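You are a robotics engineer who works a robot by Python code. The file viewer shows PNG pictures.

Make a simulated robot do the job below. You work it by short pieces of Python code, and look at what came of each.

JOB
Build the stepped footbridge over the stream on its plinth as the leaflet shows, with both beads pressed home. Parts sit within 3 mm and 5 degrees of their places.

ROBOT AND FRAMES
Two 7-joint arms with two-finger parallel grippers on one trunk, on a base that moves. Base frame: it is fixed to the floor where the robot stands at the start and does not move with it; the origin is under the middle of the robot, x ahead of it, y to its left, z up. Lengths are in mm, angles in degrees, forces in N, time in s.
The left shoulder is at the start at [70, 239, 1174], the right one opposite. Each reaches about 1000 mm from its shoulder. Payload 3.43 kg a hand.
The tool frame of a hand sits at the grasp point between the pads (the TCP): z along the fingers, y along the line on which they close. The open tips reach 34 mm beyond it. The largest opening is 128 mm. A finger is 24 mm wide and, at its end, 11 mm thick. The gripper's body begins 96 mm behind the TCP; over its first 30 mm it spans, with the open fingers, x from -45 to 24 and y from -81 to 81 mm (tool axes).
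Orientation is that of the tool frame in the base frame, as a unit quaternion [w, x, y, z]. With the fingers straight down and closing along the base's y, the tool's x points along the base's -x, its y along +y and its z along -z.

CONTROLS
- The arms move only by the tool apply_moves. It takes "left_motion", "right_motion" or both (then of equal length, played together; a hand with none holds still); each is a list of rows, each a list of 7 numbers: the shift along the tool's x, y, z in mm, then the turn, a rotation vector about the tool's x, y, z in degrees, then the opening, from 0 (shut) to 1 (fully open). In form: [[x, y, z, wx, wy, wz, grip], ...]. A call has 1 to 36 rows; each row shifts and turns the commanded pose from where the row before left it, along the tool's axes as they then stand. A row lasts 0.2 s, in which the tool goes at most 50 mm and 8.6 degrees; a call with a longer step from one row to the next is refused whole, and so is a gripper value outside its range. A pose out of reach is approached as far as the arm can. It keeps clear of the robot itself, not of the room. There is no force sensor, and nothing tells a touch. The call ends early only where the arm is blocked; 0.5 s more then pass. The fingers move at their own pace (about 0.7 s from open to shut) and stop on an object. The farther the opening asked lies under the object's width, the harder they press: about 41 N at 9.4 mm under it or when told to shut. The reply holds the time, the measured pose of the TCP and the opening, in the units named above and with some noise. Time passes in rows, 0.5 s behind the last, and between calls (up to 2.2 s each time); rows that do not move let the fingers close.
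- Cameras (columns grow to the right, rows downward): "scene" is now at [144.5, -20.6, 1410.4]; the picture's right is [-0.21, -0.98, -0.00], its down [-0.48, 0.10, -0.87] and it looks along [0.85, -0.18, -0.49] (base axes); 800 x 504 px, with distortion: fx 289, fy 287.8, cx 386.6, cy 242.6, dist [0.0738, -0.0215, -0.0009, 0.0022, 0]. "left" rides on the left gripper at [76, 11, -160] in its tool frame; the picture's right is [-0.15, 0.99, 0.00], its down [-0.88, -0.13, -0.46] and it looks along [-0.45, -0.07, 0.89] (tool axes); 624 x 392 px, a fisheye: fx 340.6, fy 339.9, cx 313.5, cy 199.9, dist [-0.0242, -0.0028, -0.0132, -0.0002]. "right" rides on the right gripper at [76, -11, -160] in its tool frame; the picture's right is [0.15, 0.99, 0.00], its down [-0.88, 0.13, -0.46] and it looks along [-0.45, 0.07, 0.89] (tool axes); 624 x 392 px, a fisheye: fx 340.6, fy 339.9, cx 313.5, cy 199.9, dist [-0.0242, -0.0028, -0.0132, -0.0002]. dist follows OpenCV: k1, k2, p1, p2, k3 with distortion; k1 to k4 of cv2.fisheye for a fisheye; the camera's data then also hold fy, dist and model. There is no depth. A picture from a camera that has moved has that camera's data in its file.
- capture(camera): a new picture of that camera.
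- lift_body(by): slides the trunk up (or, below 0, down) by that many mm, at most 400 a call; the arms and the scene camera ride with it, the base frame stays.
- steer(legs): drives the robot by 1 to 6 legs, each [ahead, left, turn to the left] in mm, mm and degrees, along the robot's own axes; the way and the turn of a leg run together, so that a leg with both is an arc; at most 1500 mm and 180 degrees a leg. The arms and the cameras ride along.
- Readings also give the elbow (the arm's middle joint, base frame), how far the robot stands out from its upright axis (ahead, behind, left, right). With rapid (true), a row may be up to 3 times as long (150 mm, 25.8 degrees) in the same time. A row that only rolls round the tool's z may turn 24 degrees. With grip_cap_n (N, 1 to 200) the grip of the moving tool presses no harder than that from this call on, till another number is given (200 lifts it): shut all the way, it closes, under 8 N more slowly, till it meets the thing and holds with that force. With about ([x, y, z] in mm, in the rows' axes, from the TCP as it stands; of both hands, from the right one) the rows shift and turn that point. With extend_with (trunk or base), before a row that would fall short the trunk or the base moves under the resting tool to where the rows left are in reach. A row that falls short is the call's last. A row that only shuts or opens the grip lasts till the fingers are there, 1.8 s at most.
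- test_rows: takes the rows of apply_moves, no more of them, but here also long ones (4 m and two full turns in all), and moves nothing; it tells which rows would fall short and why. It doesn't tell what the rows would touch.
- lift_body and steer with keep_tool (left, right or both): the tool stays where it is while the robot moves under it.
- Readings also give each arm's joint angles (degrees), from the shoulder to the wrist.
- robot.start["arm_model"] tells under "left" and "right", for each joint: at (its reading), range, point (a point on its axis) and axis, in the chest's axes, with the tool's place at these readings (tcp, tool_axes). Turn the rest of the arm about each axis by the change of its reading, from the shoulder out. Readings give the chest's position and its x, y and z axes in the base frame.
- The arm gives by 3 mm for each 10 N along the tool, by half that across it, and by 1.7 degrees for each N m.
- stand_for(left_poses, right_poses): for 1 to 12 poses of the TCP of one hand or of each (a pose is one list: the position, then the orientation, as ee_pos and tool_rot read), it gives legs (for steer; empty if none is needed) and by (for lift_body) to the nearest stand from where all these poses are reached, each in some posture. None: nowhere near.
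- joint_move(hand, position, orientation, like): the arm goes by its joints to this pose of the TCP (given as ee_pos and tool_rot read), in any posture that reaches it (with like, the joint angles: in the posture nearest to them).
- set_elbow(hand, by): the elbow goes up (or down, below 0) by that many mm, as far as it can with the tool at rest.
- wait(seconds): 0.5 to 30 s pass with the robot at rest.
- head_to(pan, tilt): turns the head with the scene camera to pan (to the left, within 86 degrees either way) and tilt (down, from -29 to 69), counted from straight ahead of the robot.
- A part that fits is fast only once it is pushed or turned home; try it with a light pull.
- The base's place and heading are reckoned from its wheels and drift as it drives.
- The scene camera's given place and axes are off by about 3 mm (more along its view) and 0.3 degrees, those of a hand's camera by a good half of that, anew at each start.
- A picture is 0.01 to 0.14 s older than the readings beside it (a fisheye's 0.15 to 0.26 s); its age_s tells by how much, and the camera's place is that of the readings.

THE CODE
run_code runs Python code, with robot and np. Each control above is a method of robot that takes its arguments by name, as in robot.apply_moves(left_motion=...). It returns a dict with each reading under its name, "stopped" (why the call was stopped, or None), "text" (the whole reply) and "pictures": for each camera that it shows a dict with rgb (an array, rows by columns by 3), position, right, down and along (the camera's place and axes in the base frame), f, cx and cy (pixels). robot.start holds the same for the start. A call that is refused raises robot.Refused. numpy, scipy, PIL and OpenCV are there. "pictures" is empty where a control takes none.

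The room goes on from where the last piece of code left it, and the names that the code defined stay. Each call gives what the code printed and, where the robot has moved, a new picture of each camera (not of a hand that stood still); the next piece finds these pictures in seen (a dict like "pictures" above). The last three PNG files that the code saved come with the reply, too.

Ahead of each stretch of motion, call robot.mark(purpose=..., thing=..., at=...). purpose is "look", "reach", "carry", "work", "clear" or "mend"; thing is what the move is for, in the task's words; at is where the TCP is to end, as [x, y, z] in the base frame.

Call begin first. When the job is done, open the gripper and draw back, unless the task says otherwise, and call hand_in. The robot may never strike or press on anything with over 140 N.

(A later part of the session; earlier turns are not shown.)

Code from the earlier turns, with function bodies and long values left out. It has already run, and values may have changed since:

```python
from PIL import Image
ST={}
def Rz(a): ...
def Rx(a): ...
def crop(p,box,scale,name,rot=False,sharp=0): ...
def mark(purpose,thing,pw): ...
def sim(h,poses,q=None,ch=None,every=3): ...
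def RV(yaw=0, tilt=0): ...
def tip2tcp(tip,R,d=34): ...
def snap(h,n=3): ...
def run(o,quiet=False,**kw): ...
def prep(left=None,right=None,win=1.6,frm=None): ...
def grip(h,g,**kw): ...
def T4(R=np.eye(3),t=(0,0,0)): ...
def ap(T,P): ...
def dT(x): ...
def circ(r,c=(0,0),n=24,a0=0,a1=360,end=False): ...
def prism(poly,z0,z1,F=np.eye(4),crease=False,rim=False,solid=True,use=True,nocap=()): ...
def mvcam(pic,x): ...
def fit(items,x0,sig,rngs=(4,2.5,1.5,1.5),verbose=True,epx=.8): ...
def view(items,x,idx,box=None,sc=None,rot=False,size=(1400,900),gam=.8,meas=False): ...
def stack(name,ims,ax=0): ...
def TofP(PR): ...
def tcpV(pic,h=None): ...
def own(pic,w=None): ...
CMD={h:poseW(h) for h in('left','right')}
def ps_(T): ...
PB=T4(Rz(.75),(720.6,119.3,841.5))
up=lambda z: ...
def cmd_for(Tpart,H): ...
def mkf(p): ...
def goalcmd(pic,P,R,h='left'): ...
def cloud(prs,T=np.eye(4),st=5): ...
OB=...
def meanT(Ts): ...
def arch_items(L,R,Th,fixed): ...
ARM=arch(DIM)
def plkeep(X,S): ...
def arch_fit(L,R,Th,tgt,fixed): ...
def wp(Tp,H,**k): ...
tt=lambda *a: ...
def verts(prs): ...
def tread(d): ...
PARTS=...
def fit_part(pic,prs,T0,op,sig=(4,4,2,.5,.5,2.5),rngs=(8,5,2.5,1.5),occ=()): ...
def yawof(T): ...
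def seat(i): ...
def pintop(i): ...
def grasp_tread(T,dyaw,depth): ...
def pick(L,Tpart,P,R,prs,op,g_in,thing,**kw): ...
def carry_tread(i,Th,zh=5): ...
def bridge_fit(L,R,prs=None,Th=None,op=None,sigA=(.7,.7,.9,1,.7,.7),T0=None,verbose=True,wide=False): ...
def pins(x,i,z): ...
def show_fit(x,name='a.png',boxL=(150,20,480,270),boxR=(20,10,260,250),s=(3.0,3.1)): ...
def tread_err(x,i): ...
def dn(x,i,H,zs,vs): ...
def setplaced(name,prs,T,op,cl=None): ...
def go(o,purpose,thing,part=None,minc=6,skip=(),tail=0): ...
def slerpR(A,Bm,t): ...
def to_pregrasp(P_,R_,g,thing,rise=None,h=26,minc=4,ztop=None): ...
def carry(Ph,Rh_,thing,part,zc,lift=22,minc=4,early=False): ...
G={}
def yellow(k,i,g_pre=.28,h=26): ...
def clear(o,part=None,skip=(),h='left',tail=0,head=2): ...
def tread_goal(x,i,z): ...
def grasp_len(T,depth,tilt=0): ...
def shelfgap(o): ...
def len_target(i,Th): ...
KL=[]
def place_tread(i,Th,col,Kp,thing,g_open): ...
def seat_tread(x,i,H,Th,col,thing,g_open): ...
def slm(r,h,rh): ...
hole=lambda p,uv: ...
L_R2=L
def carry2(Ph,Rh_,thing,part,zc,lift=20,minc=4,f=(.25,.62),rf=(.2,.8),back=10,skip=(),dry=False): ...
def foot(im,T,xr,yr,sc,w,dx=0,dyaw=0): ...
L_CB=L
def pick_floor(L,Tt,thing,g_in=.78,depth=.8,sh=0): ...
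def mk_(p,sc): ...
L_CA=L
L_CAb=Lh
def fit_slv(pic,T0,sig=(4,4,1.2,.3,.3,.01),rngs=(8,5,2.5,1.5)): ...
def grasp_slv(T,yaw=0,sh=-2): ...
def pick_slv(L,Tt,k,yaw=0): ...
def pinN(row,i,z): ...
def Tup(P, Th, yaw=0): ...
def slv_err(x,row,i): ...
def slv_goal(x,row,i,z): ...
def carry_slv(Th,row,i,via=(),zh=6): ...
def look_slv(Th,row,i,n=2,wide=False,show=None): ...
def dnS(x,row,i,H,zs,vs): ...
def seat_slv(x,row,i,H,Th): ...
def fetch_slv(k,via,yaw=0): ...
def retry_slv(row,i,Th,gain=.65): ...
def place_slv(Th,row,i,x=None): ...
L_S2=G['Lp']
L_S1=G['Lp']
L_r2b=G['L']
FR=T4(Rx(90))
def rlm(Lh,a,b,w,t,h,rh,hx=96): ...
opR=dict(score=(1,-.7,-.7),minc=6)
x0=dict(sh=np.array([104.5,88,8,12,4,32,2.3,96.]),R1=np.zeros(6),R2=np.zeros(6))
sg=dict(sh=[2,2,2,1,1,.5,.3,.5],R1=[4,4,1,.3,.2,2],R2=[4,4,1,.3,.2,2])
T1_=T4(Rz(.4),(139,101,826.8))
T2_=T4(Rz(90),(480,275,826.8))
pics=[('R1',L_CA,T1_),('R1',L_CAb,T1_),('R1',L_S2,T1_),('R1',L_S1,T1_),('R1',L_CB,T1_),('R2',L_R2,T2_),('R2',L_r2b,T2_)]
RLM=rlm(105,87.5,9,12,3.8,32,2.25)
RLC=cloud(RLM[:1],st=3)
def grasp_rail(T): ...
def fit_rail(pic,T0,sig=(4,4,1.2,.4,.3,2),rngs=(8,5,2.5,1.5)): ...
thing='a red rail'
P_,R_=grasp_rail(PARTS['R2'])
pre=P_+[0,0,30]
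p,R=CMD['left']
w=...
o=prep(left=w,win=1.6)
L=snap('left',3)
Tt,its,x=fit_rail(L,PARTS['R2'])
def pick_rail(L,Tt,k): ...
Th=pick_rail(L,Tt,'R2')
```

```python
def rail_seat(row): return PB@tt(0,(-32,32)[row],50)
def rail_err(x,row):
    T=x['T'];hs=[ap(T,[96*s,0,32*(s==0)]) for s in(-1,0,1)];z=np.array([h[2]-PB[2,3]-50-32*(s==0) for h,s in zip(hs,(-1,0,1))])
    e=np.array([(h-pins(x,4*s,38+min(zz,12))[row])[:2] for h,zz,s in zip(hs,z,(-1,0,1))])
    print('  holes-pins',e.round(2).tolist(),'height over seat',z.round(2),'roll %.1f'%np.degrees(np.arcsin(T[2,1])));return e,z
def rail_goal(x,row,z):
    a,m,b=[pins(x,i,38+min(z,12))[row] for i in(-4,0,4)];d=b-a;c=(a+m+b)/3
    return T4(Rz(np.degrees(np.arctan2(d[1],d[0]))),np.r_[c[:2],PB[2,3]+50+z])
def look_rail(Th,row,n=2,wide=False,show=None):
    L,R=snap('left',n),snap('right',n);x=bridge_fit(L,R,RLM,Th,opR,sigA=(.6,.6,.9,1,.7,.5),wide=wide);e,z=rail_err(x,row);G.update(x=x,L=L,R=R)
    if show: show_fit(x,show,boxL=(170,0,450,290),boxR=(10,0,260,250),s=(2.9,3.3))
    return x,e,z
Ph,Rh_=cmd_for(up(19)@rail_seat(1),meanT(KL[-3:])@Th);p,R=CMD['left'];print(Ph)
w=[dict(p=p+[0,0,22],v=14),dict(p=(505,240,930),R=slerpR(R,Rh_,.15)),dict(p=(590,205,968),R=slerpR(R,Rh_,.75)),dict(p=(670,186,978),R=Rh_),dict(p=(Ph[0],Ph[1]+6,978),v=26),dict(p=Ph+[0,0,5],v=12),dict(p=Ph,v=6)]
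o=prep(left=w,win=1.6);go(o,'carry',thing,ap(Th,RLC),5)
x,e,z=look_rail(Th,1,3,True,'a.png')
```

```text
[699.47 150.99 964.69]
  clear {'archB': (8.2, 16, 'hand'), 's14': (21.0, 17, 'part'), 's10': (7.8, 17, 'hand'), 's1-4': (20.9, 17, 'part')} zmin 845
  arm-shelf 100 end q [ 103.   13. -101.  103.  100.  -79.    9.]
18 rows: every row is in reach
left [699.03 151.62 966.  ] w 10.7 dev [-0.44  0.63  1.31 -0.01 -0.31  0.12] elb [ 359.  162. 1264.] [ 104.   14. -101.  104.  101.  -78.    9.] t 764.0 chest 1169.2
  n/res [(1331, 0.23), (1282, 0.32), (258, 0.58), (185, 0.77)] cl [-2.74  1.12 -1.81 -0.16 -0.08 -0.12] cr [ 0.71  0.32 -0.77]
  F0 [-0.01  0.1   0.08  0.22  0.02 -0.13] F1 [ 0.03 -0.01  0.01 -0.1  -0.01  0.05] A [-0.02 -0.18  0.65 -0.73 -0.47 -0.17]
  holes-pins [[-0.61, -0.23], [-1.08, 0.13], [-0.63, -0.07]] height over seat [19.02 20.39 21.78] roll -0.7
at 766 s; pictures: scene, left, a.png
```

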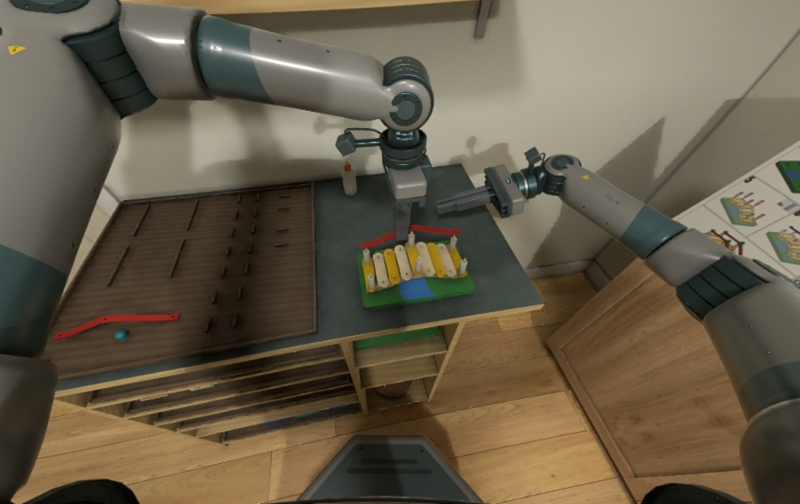

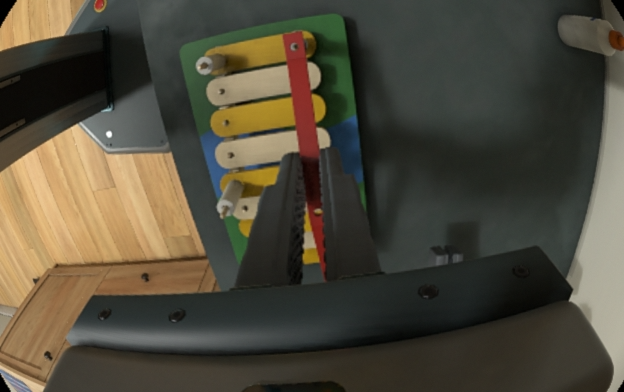

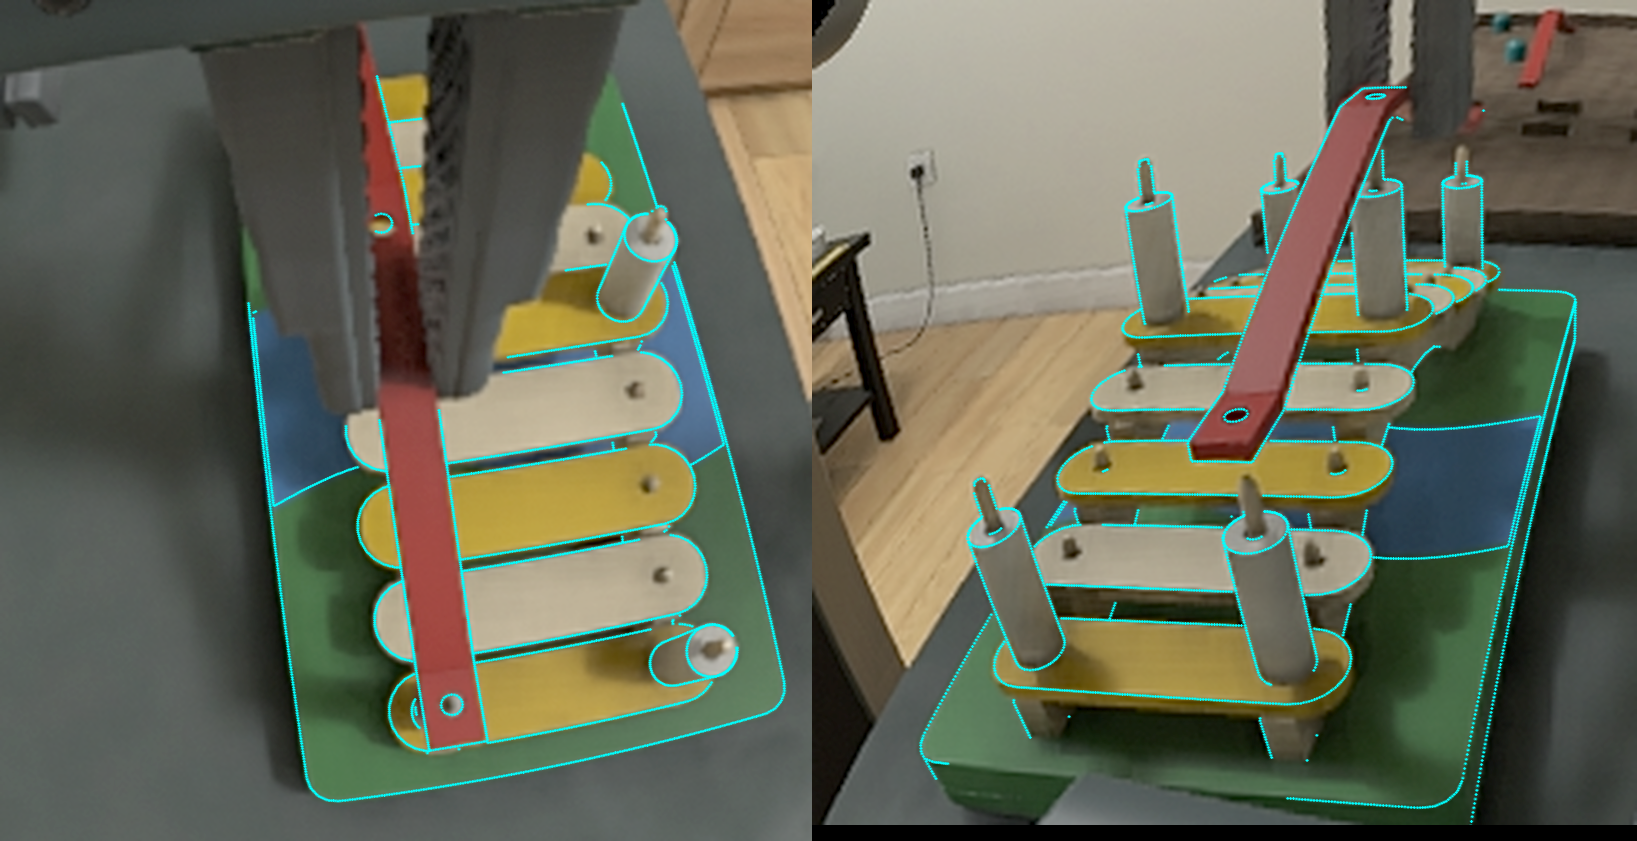

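```python
L,R=G['L'],G['R']
for prs,op_ in ((RLM,dict(score=(1,-.7,-.7),minc=6)),(RLM,dict(score=(-.3,-1,-.3),minc=6)),(rlm(105,87.5,9,12,3.2,32,2.25),dict(score=(0,-1,-.3),minc=6)),(RLM,dict(minc=6))):
    try:
        x2=bridge_fit(L,R,prs,Th,op_,sigA=(.6,.6,.9,1,.7,.5));rail_err(x2,1);print([round(float(np.median(a)),2) for a in x2['r'][-2:]])
    except Exception as ex: print(ex)
n=len(x2['its'])
stack('a.png',[view(x2['its'],x2,[n-2],box=(270,20,330,130),sc=7,rot=True),view(x2['its'],x2,range(1,n,2),box=(110,95,175,175),sc=9),view(x2['its'],x2,range(1,n,2),box=(150,15,220,75),sc=9)],1)
```

```text
n/res [(1334, 0.23), (1283, 0.32), (257, 0.58), (186, 0.75)] cl [-2.73  1.12 -1.81 -0.16 -0.07 -0.12] cr [ 0.69  0.33 -0.83]
  F0 [-0.03  0.12  0.06  0.24  0.01 -0.11] F1 [-0.01  0.   -0.   -0.07 -0.02  0.04] A [-0.03 -0.18  0.61 -0.7  -0.49 -0.17]
  holes-pins [[-0.64, -0.21], [-1.12, 0.08], [-0.66, -0.12]] height over seat [18.96 20.36 21.76] roll -0.7
[-0.39, -0.3]
  n/res [(1333, 0.23), (1292, 0.32), (234, 0.37), (157, 0.68)] cl [-2.72  0.99 -1.77 -0.1  -0.07 -0.13] cr [ 0.68  0.37 -0.87]
  F0 [-0.04  0.12  0.04  0.29  0.01 -0.1 ] F1 [-0.04  0.01 -0.01 -0.01 -0.02  0.04] A [ 0.18 -0.06 -0.25 -0.49 -1.07 -0.12]
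  holes-pins [[-0.41, -0.26], [-1.23, -0.09], [-0.47, -0.06]] height over seat [17.16 19.52 21.91] roll -0.4
[-0.23, -0.33]
  n/res [(1335, 0.23), (1298, 0.32), (241, 0.37), (162, 0.64)] cl [-2.69  1.   -1.76 -0.11 -0.06 -0.13] cr [ 0.64  0.35 -0.91]
  F0 [-0.06  0.12  0.03  0.3   0.01 -0.09] F1 [-0.06  0.02 -0.02  0.02 -0.03  0.03] A [ 0.14 -0.12  0.09 -0.57 -0.87 -0.16]
  holes-pins [[-0.46, -0.26], [-1.16, -0.12], [-0.51, -0.2]] height over seat [17.86 19.88 21.91] roll -0.5
[-0.22, -0.16]
  n/res [(1336, 0.23), (1295, 0.32), (259, 0.51), (217, 0.47)] cl [-2.69  0.94 -1.74 -0.08 -0.06 -0.14] cr [ 0.65  0.37 -0.9 ]
  F0 [-0.07  0.11  0.02  0.35  0.   -0.09] F1 [-0.06  0.02 -0.02  0.03 -0.03  0.03] A [-0.24 -0.11  0.63 -0.72 -0.4  -0.18]
  holes-pins [[-0.88, -0.3], [-1.3, -0.15], [-0.9, -0.33]] height over seat [19.21 20.43 21.67] roll -0.6
[-0.29, -0.08]
at 766 s; pictures: a.png
```

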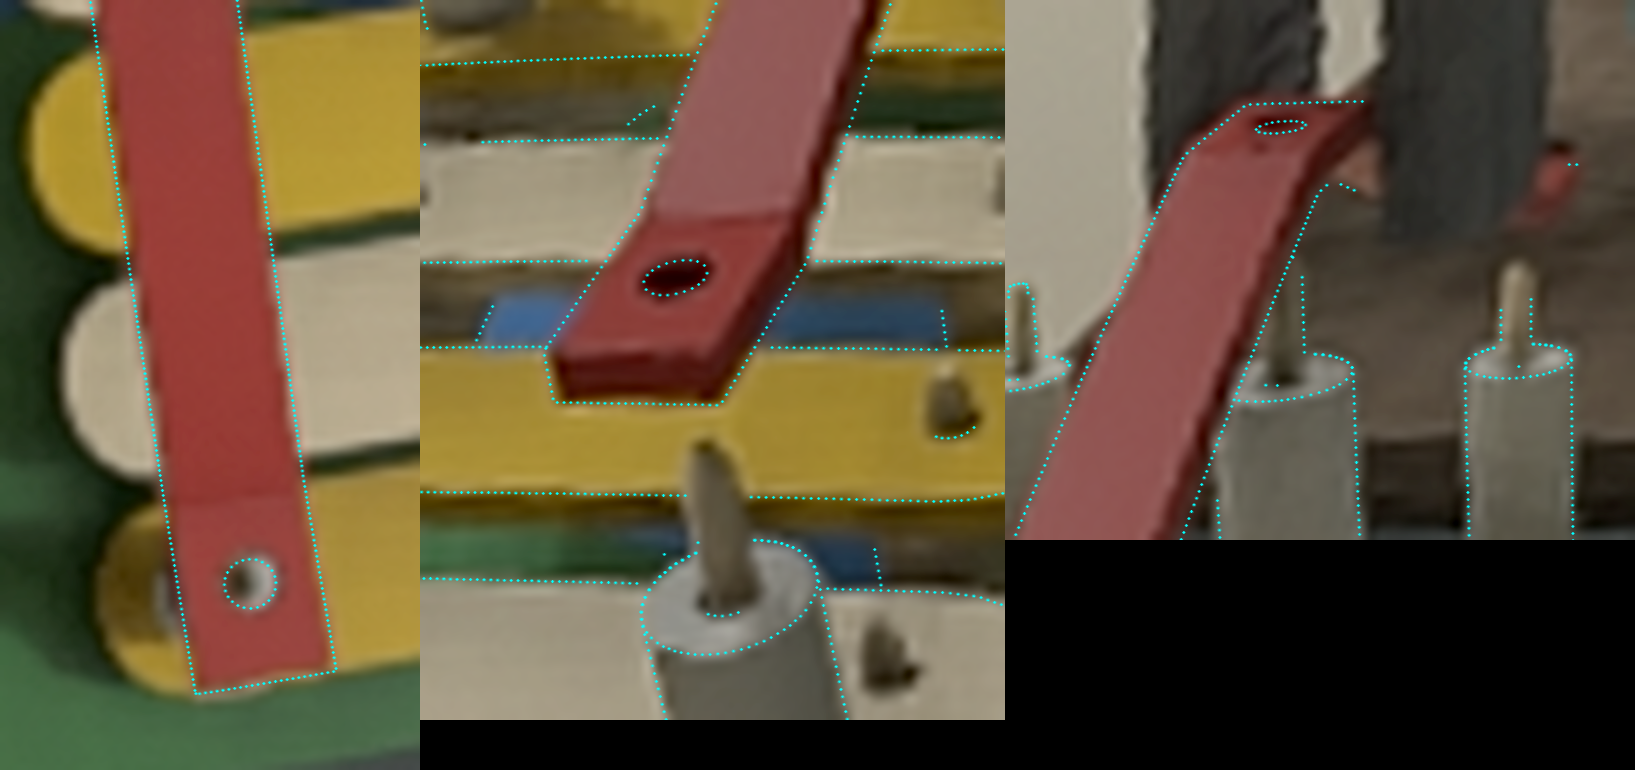

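```python
RLM=rlm(104.8,87.5,9,11.6,3.4,32,2.2);opR=dict(minc=6)
x=bridge_fit(L,R,RLM,Th,opR,sigA=(.6,.6,.9,1,.5,.5));e,z=rail_err(x,1)
def dnR(x,row,H,zs,vs): return run(prep(left=[wp(rail_goal(x,row,z),H,v=v,t=1) for z,v in zip(zs,vs)],win=.6))
H0=np.linalg.inv(TofP(CMD['left']))@x['T'];Hp=meanT(KL[-3:])@Th;H=meanT([H0,H0,H0,Hp]);Hs=[H0]
mark('work',thing,cmd_for(rail_goal(x,1,0),H)[0])
dnR(x,1,H,(13.8,7.5),(2,1.6));x,e,z=look_rail(Th,1,3,False,'a.png')
```

```text
n/res [(1342, 0.22), (1298, 0.32), (260, 0.26), (213, 0.41)] cl [-2.66  1.02 -1.82 -0.12 -0.05 -0.14] cr [ 0.63  0.34 -0.89]
  F0 [-0.08  0.12  0.02  0.36  0.   -0.09] F1 [-0.06  0.03 -0.03 -0.01 -0.03  0.03] A [-0.27 -0.09  1.3  -0.5  -0.05 -0.23]
  holes-pins [[-0.9, -0.15], [-1.11, -0.22], [-0.91, -0.39]] height over seat [20.4  21.03 21.66] roll -0.5
left [699.12 151.73 953.6 ] w 10.7 dev [-1.31  0.76  1.84  0.07  0.   -0.14] elb [ 365.  167. 1256.] [ 103.   13. -102.  105.   99.  -78.   10.] t 768.2 chest 1169.2
  n/res [(1362, 0.23), (1160, 0.32), (253, 0.28), (215, 0.24)] cl [-1.87  2.15 -2.42 -0.15 -0.18 -0.09] cr [ 0.61  0.27 -1.03]
  F0 [-0.07  0.1   0.01  0.31  0.   -0.07] F1 [-0.03  0.05 -0.03 -0.1  -0.03  0.02] A [-0.09 -0.12  1.48 -0.55  0.03 -0.28]
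  holes-pins [[-0.51, 0.77], [-0.4, 0.36], [-0.5, 0.27]] height over seat [8.34 8.03 7.73] roll -0.0
at 770 s; pictures: scene, left, a.png
```

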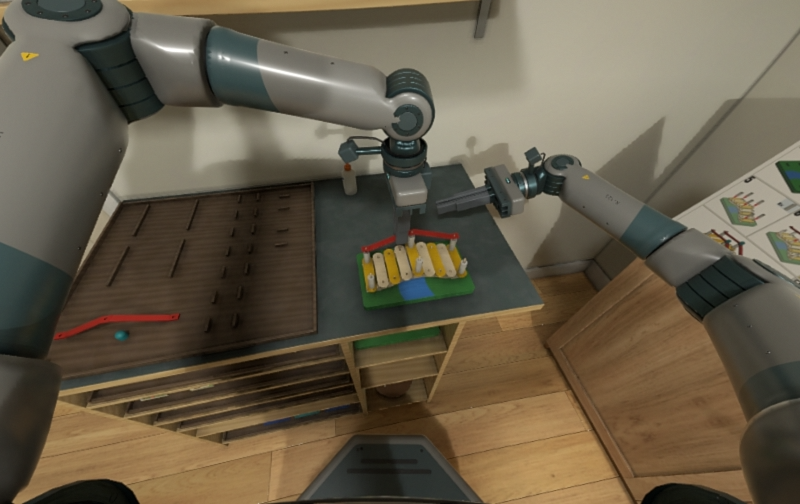

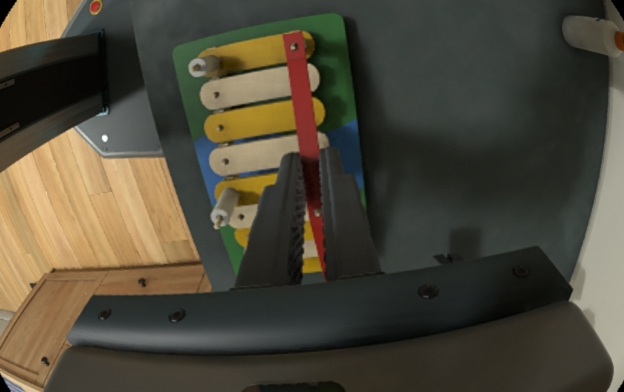

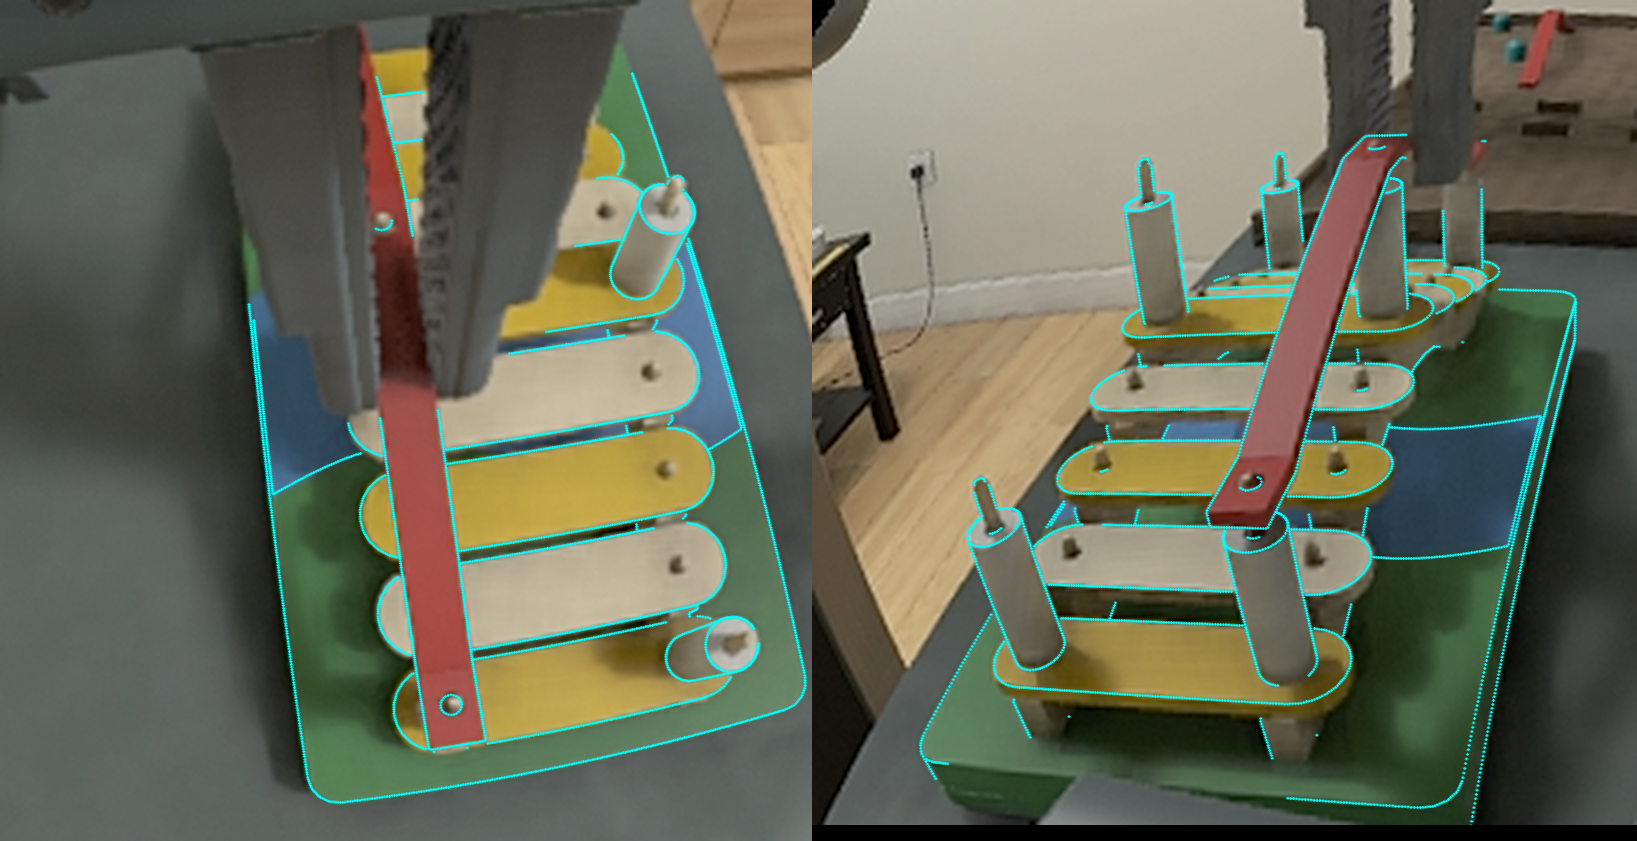

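```python
def seat_rail(x,row,H,Th):
    dnR(x,row,H,(.2,),(2.2,));x,e,z=look_rail(Th,row,2)
    if z.max()>2.6: show_fit(x,'b.png');raise RuntimeError('not seated')
    mark('clear',thing,CMD['left'][0]);grip('left',.2)
    L,R=snap('left',2),snap('right',3);x=bridge_fit(L,R,RLM,None,opR,sigA=(.5,.5,1.2,.7,.5,.3),T0=rail_goal(x,row,0),verbose=False);rail_err(x,row);G.update(x=x,L=L,R=R)
    setplaced('r%d'%row,RLM,x['T'],opR,RLC);stack('b.png',[crop(L,(150,0,450,290),2.6,None,True,.4),crop(R,(20,20,260,250),3.3,None,False,.4)],1)
Hs.append(np.linalg.inv(TofP(CMD['left']))@x['T']);H=meanT(Hs);KR=[H@np.linalg.inv(Th)];seat_rail(x,1,H,Th)
```

```text
left [700.62 151.82 945.5 ] w 10.7 dev [-0.13  1.23  1.57  0.12  0.06 -0.13] elb [ 366.  164. 1252.] [ 102.   13. -102.  105.   98.  -78.   10.] t 773.9 chest 1169.3
  n/res [(1403, 0.25), (1107, 0.31), (237, 0.28), (205, 0.31)] cl [-2.96  2.49 -3.21 -0.38 -0.07 -0.08] cr [ 0.6   0.52 -1.07]
  F0 [-0.03  0.08  0.03 -0.    0.   -0.06] F1 [-0.02  0.02 -0.03 -0.07 -0.03  0.03] A [-0.06 -0.1   1.57 -0.54  0.07 -0.28]
  holes-pins [[0.48, 0.47], [0.59, 0.31], [0.48, 0.11]] height over seat [1.19 0.87 0.55] roll -0.0
left [700.93 150.14 944.6 ] w 25.6 dev [ 0.18 -0.44  0.67  0.    0.05 -0.13] elb [ 365.  169. 1251.] [ 102.   13. -102.  105.   98.  -78.   10.] t 775.8 chest 1169.1
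  holes-pins [[0.33, 0.48], [0.44, 0.55], [0.34, 0.11]] height over seat [1.13 0.8  0.49] roll -0.5
at 777 s; pictures: scene, left, b.png
```

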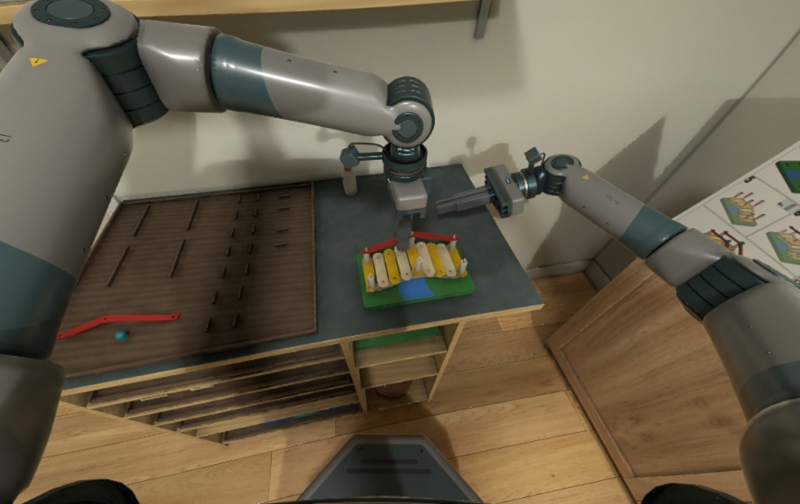

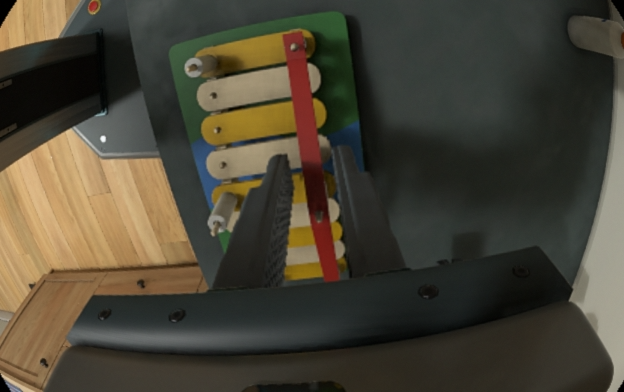

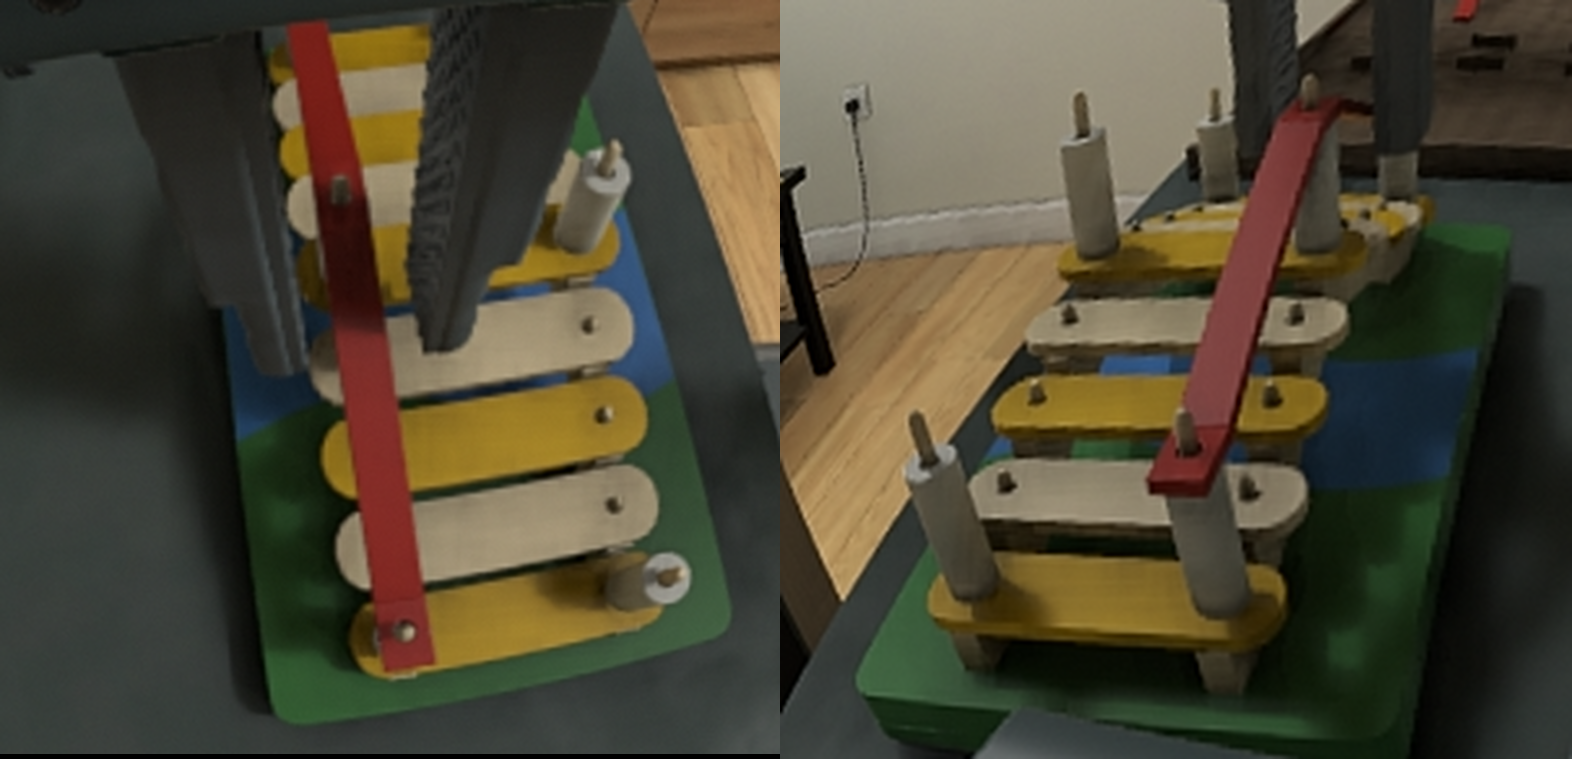

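```python
P_,R_=grasp_rail(PARTS['R1']);pre=P_+[0,0,30];p,R=CMD['left'];print(P_,R_[:,0])
w=[dict(p=p+[0,0,16],v=18),dict(p=(680,151,978),v=32),dict(p=(590,146,970)),dict(p=(360,132,936),R=R_),dict(p=(135,105,926),R=R_,g=.22),dict(p=pre,v=18)]
o=prep(left=w,win=1.6);sim('left',o['left'][0]);go(o,'reach',thing,minc=4)
L=snap('left',3);Tt,its,x=fit_rail(L,PARTS['R1']);print('  found',ps_(Tt),x['sd']);L_R1=L
Image.fromarray(view(its,x,[0],box=(200,0,400,300),sc=3,rot=True)).save('b.png')
if np.abs(Tt[:3,3]-PARTS['R1'][:3,3]).max()>5: raise RuntimeError('odd')
Th=pick_rail(L,Tt,'R1');L_R1b=G['Lh']
Ph,Rh_=cmd_for(up(19)@rail_seat(0),meanT(KR)@Th);p,R=CMD['left'];print(Ph)
w=[dict(p=p+[0,2,22],v=14),dict(p=(150,110,925),R=slerpR(R,Rh_,.15)),dict(p=(360,122,940),R=slerpR(R,Rh_,.75)),dict(p=(520,92,968),R=Rh_),dict(p=(600,64,976)),dict(p=(680,58,978)),dict(p=(Ph[0],Ph[1]-6,978),v=26),dict(p=Ph+[0,0,5],v=12),dict(p=Ph,v=6)]
o=prep(left=w,win=1.6);sim('left',o['left'][0]);clear(o,ap(Th,RLC))
```

```text
[115.5 100.9 878.3] [-1.   -0.01  0.  ]
0 [701. 151. 944.] q [ 101.   13. -103.  104.   98.  -77.   10.] e 0.0 elb [ 369.  169. 1247.] wr [ 700.  150. 1180.]
3 [665. 150. 975.] q [ 104.   18. -101.  108.  101.  -79.    9.] e 0.0 elb [ 331.  164. 1266.] wr [ 664.  150. 1211.]
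6 [540. 143. 963.] q [ 105.   35. -104.  122.   98.  -79.    5.] e 0.0 elb [ 206.  138. 1258.] wr [ 539.  143. 1199.]
9 [414. 135. 944.] q [ 105.   53. -108.  130.   94.  -80.   -5.] e 0.0 elb [  86.   71. 1235.] wr [ 414.  135. 1180.]
12 [289. 123. 933.] q [ 107.   73. -110.  131.   91.  -84.  -22.] e 0.0 elb [  -8.  -35. 1205.] wr [ 289.  123. 1169.]
15 [161. 108. 927.] q [ 110.   90. -111.  126.   89.  -89.  -44.] e 0.0 elb [ -57. -150. 1168.] wr [ 161.  108. 1163.]
18 [116. 101. 908.] q [ 109.   95. -112.  123.   87.  -88.  -52.] e 0.0 elb [ -64. -186. 1155.] wr [ 116.  101. 1144.]
  clear {'archB': (14.2, 1, 'hand'), 'R1': (14.5, 17, 'hand'), 's10': (9.0, 1, 'hand'), 'r1': (6.0, 1, 'hand')} zmin 874
  arm-shelf 120 end q [ 109.   95. -112.  123.   87.  -88.  -52.]
18 rows: every row is in reach
left [115.3 100.6 909.7] w 27.6 dev [-0.2  -0.3   1.4   0.24 -0.1  -0.04] elb [ -65. -191. 1156.] [ 103.   96. -105.  123.   87.  -88.  -52.] t 785.1 chest 1168.2
  edges [(395, 0.1, 0.28)]
  found [136.96 100.85 828.55  -0.1    0.06   0.5 ] {'A': array([0.19, 0.09, 0.72, 0.22, 0.29, 0.06])}
  edges [(381, 0.03, 0.26)]
  rail in tool [-23.62  -1.69  51.45] [-0.13  0.12]
left [113.42 102.79 879.8 ] w 10.3 dev [-1.72  0.48  0.06  0.22 -0.42  0.12] elb [ -63. -185. 1159.] [ 100.   95. -108.  122.   85.  -83.  -52.] t 789.4 chest 1168.2
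  edges [(247, 0.04, 0.23)]
  held [-23.64  -0.25  51.03] yaw,pitch [-0.41  0.28] roll -0.03465223106056505 [0.16 0.27 0.58 0.57 0.45 0.16]
[700.65  86.19 961.69]
0 [115. 102. 880.] q [  99.   94. -108.  122.   85.  -83.  -51.] e 0.0 elb [ -67. -179. 1158.] wr [ 115.  103. 1116.]
3 [135. 107. 914.] q [ 102.   92. -105.  124.   88.  -88.  -48.] e 0.0 elb [ -64. -165. 1162.] wr [ 135.  107. 1150.]
6 [259. 116. 933.] q [ 102.   77. -104.  132.   91.  -87.  -25.] e 0.0 elb [ -28.  -63. 1186.] wr [ 259.  115. 1169.]
9 [389. 116. 945.] q [ 102.   58. -102.  134.   93.  -84.   -4.] e 0.0 elb [  58.   51. 1213.] wr [ 389.  114. 1181.]
12 [514.  92. 966.] q [103.  38. -99. 132.  96. -83.  14.] e 0.0 elb [ 179.  130. 1242.] wr [ 513.   90. 1202.]
15 [637.  61. 977.] q [103.  19. -97. 124.  98. -81.  25.] e 0.0 elb [ 318.  163. 1258.] wr [ 636.   58. 1213.]
18 [701.  84. 970.] q [102.  11. -97. 113.  98. -82.  22.] e 0.3 elb [ 375.  166. 1250.] wr [ 700.   81. 1206.]
20 [701.  86. 962.] q [101.  11. -97. 113.  97. -81.  21.] e 0.0 elb [ 376.  167. 1245.] wr [ 700.   83. 1198.]
  clear {'archF': (7.2, 19, 'part'), 's04': (18.4, 19, 'part'), 's00': (5.3, 13, 'part'), 'B1': (24.5, 1, 'hand'), 's0-4': (19.2, 19, 'part')} zmin 842
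at 790 s; pictures: scene, left, b.png
```

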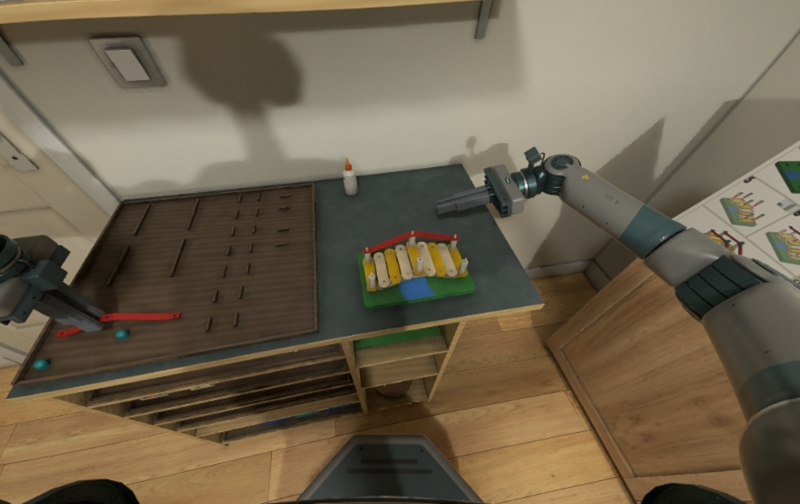

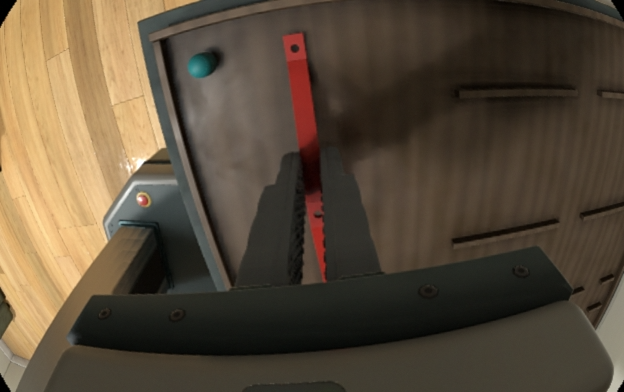

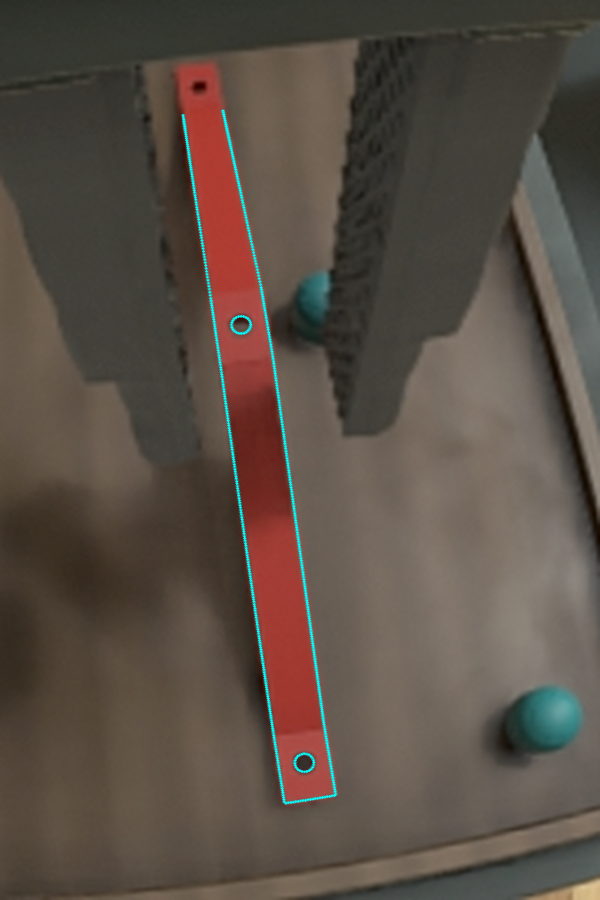

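```python
w=[dict(p=p+[0,2,22],v=14),dict(p=(150,110,925),R=slerpR(R,Rh_,.15)),dict(p=(350,116,940),R=slerpR(R,Rh_,.75)),dict(p=(510,80,966),R=Rh_),dict(p=(580,58,976)),dict(p=(680,58,978)),dict(p=(Ph[0],Ph[1]-6,978),v=26),dict(p=Ph+[0,0,5],v=12),dict(p=Ph+[0,0,1],v=6)]
o=prep(left=w,win=1.6);go(o,'carry',thing,ap(Th,RLC),6)
x,e,z=look_rail(Th,0,3,True,'a.png')
```

```text
clear {'archF': (7.5, 18, 'hand'), 's04': (19.4, 19, 'part'), 's00': (6.7, 19, 'hand'), 'B1': (24.3, 1, 'hand'), 's0-4': (19.8, 11, 'part')} zmin 842
  arm-shelf 122 end q [101.  11. -97. 113.  97. -81.  21.]
20 rows: every row is in reach
left [699.99  86.35 962.4 ] w 10.3 dev [-0.66  0.17 -0.29  0.05 -0.19  0.24] elb [ 376.  162. 1270.] [ 104.   12. -101.  114.   98.  -77.   22.] t 798.4 chest 1170.9
  n/res [(1399, 0.24), (1296, 0.34), (254, 0.36), (251, 0.24)] cl [-2.23  2.05 -1.07 -0.2  -0.15 -0.09] cr [ 0.56 -0.41  0.15]
  F0 [ 0.01  0.06  0.07  0.04  0.01 -0.08] F1 [-0.05  0.04 -0.02 -0.2  -0.02  0.02] A [-0.05 -0.02 -0.29 -0.7   0.04  0.09]
  holes-pins [[-0.05, -1.01], [-0.06, -0.07], [-0.08, 0.95]] height over seat [17.2  17.22 17.24] roll -0.1
at 800 s; pictures: scene, left, a.png
```

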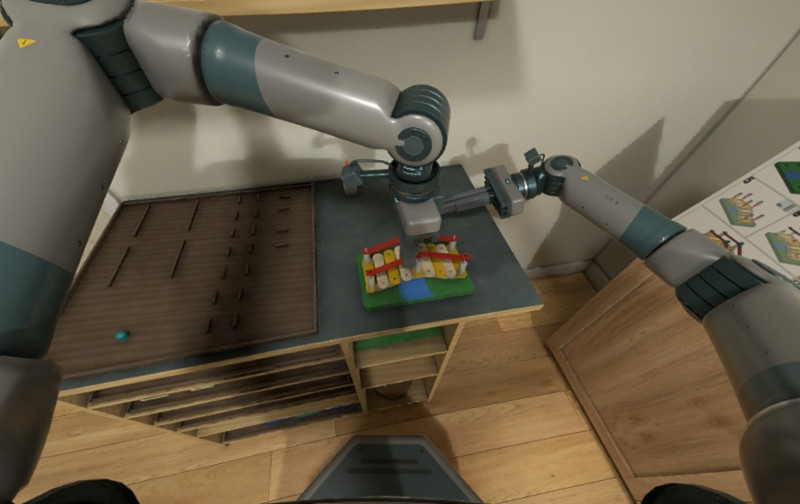

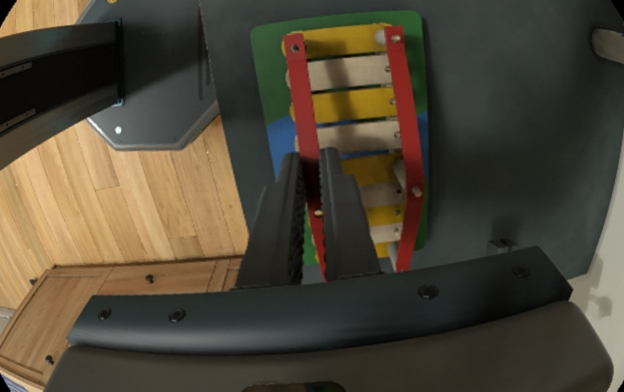

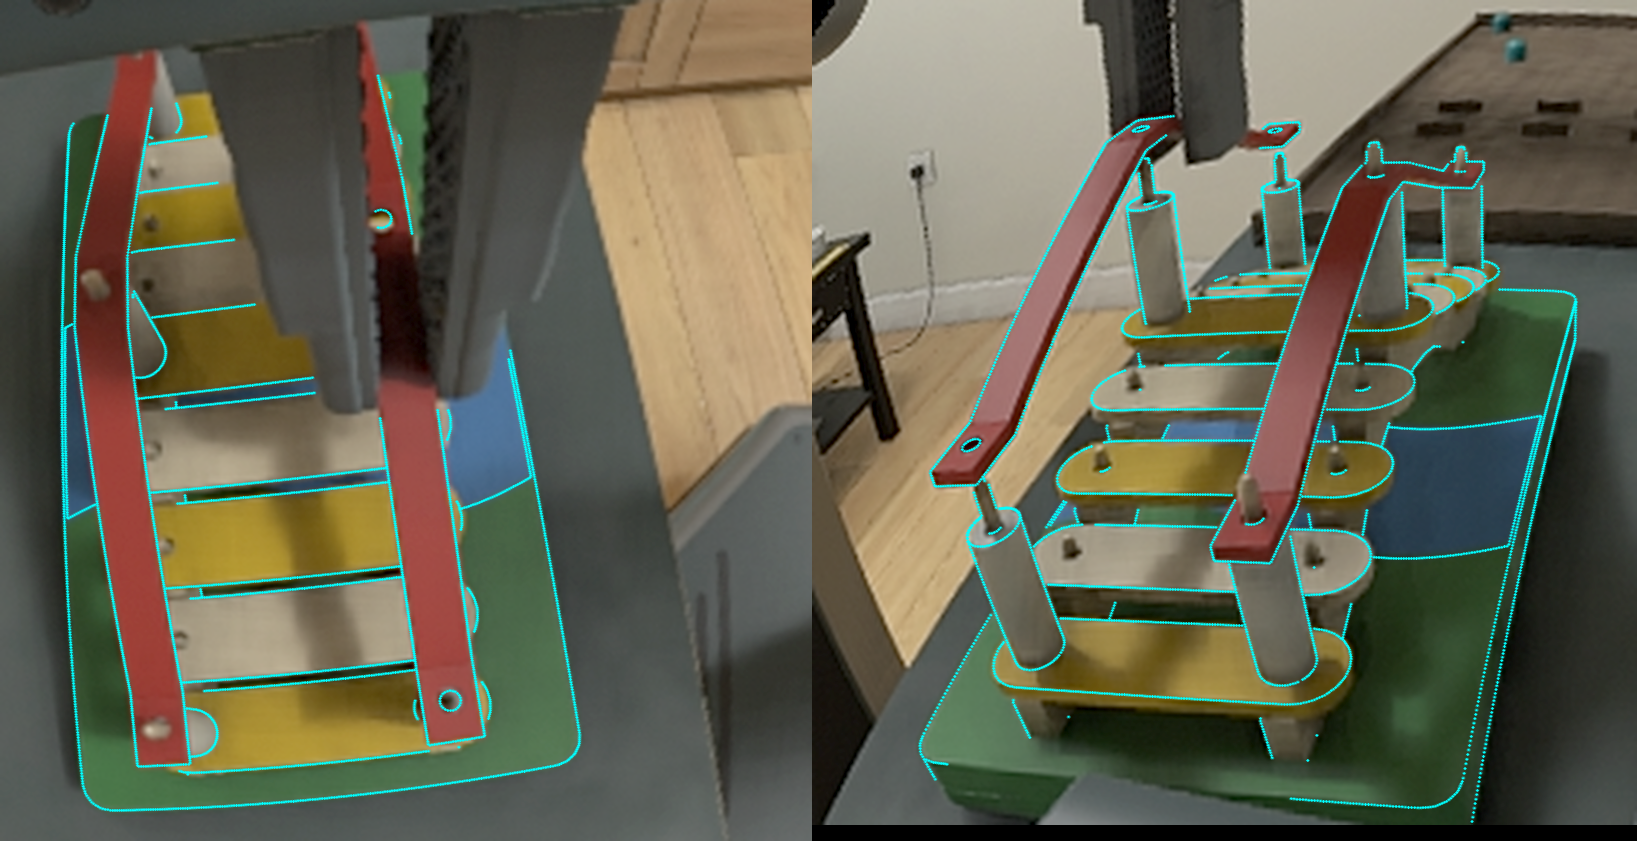

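```python
H0=np.linalg.inv(TofP(CMD['left']))@x['T'];Hp=meanT(KR)@Th;H=meanT([H0,H0,H0,Hp]);Hs=[H0]
mark('work',thing,cmd_for(rail_goal(x,0,0),H)[0])
dnR(x,0,H,(14.2,7.5),(1.2,1.6));x,e,z=look_rail(Th,0,3,False,'a.png')
if z.max()<9.8 and np.abs(e).max()<1.2:
    Hs.append(np.linalg.inv(TofP(CMD['left']))@x['T']);H=meanT(Hs+[H]);seat_rail(x,0,H,Th)
```

```text
left [699.73  88.54 953.  ] w 10.3 dev [-0.95  2.18  0.72  0.06 -0.07  0.1 ] elb [ 377.  166. 1262.] [ 103.   11. -101.  114.   97.  -77.   22.] t 802.7 chest 1170.9
  n/res [(1439, 0.24), (1254, 0.34), (241, 0.29), (227, 0.2)] cl [-2.7   1.05 -2.64 -0.16 -0.08 -0.07] cr [ 0.55 -0.5   0.15]
  F0 [ 0.03  0.06  0.09  0.07  0.   -0.09] F1 [-0.04  0.03 -0.02 -0.15 -0.01  0.01] A [-0.04  0.02 -0.35 -0.61  0.08  0.08]
  holes-pins [[-0.21, 0.61], [-0.15, 0.65], [-0.21, 0.77]] height over seat [7.34 7.19 7.04] roll -0.1
left [698.95  87.43 946.9 ] w 10.3 dev [-1.8   1.4   1.6  -0.2  -0.17  0.17] elb [ 377.  166. 1258.] [ 103.   11. -102.  114.   97.  -76.   22.] t 807.9 chest 1170.9
  n/res [(1472, 0.25), (1223, 0.31), (235, 0.29), (217, 0.22)] cl [-2.15  1.87 -1.92 -0.26 -0.1  -0.11] cr [ 0.57 -0.39  0.25]
  F0 [ 0.05  0.06  0.1   0.08  0.   -0.11] F1 [-0.06  0.02  0.02 -0.08 -0.01  0.01] A [-0.01  0.02 -0.34 -0.55 -0.06  0.11]
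  holes-pins [[0.56, 0.46], [0.53, 0.65], [0.56, 0.84]] height over seat [0.52 0.63 0.73] roll -0.1
left [698.63  87.59 946.9 ] w 25.5 dev [-2.12  1.56  1.6  -0.2  -0.17  0.17] elb [ 377.  164. 1259.] [ 103.   11. -102.  114.   97.  -76.   22.] t 809.9 chest 1170.9
  holes-pins [[0.46, 0.21], [0.42, 0.54], [0.45, 0.4]] height over seat [0.28 0.4  0.52] roll -0.6
at 811 s; pictures: scene, left, a.png, b.png
```

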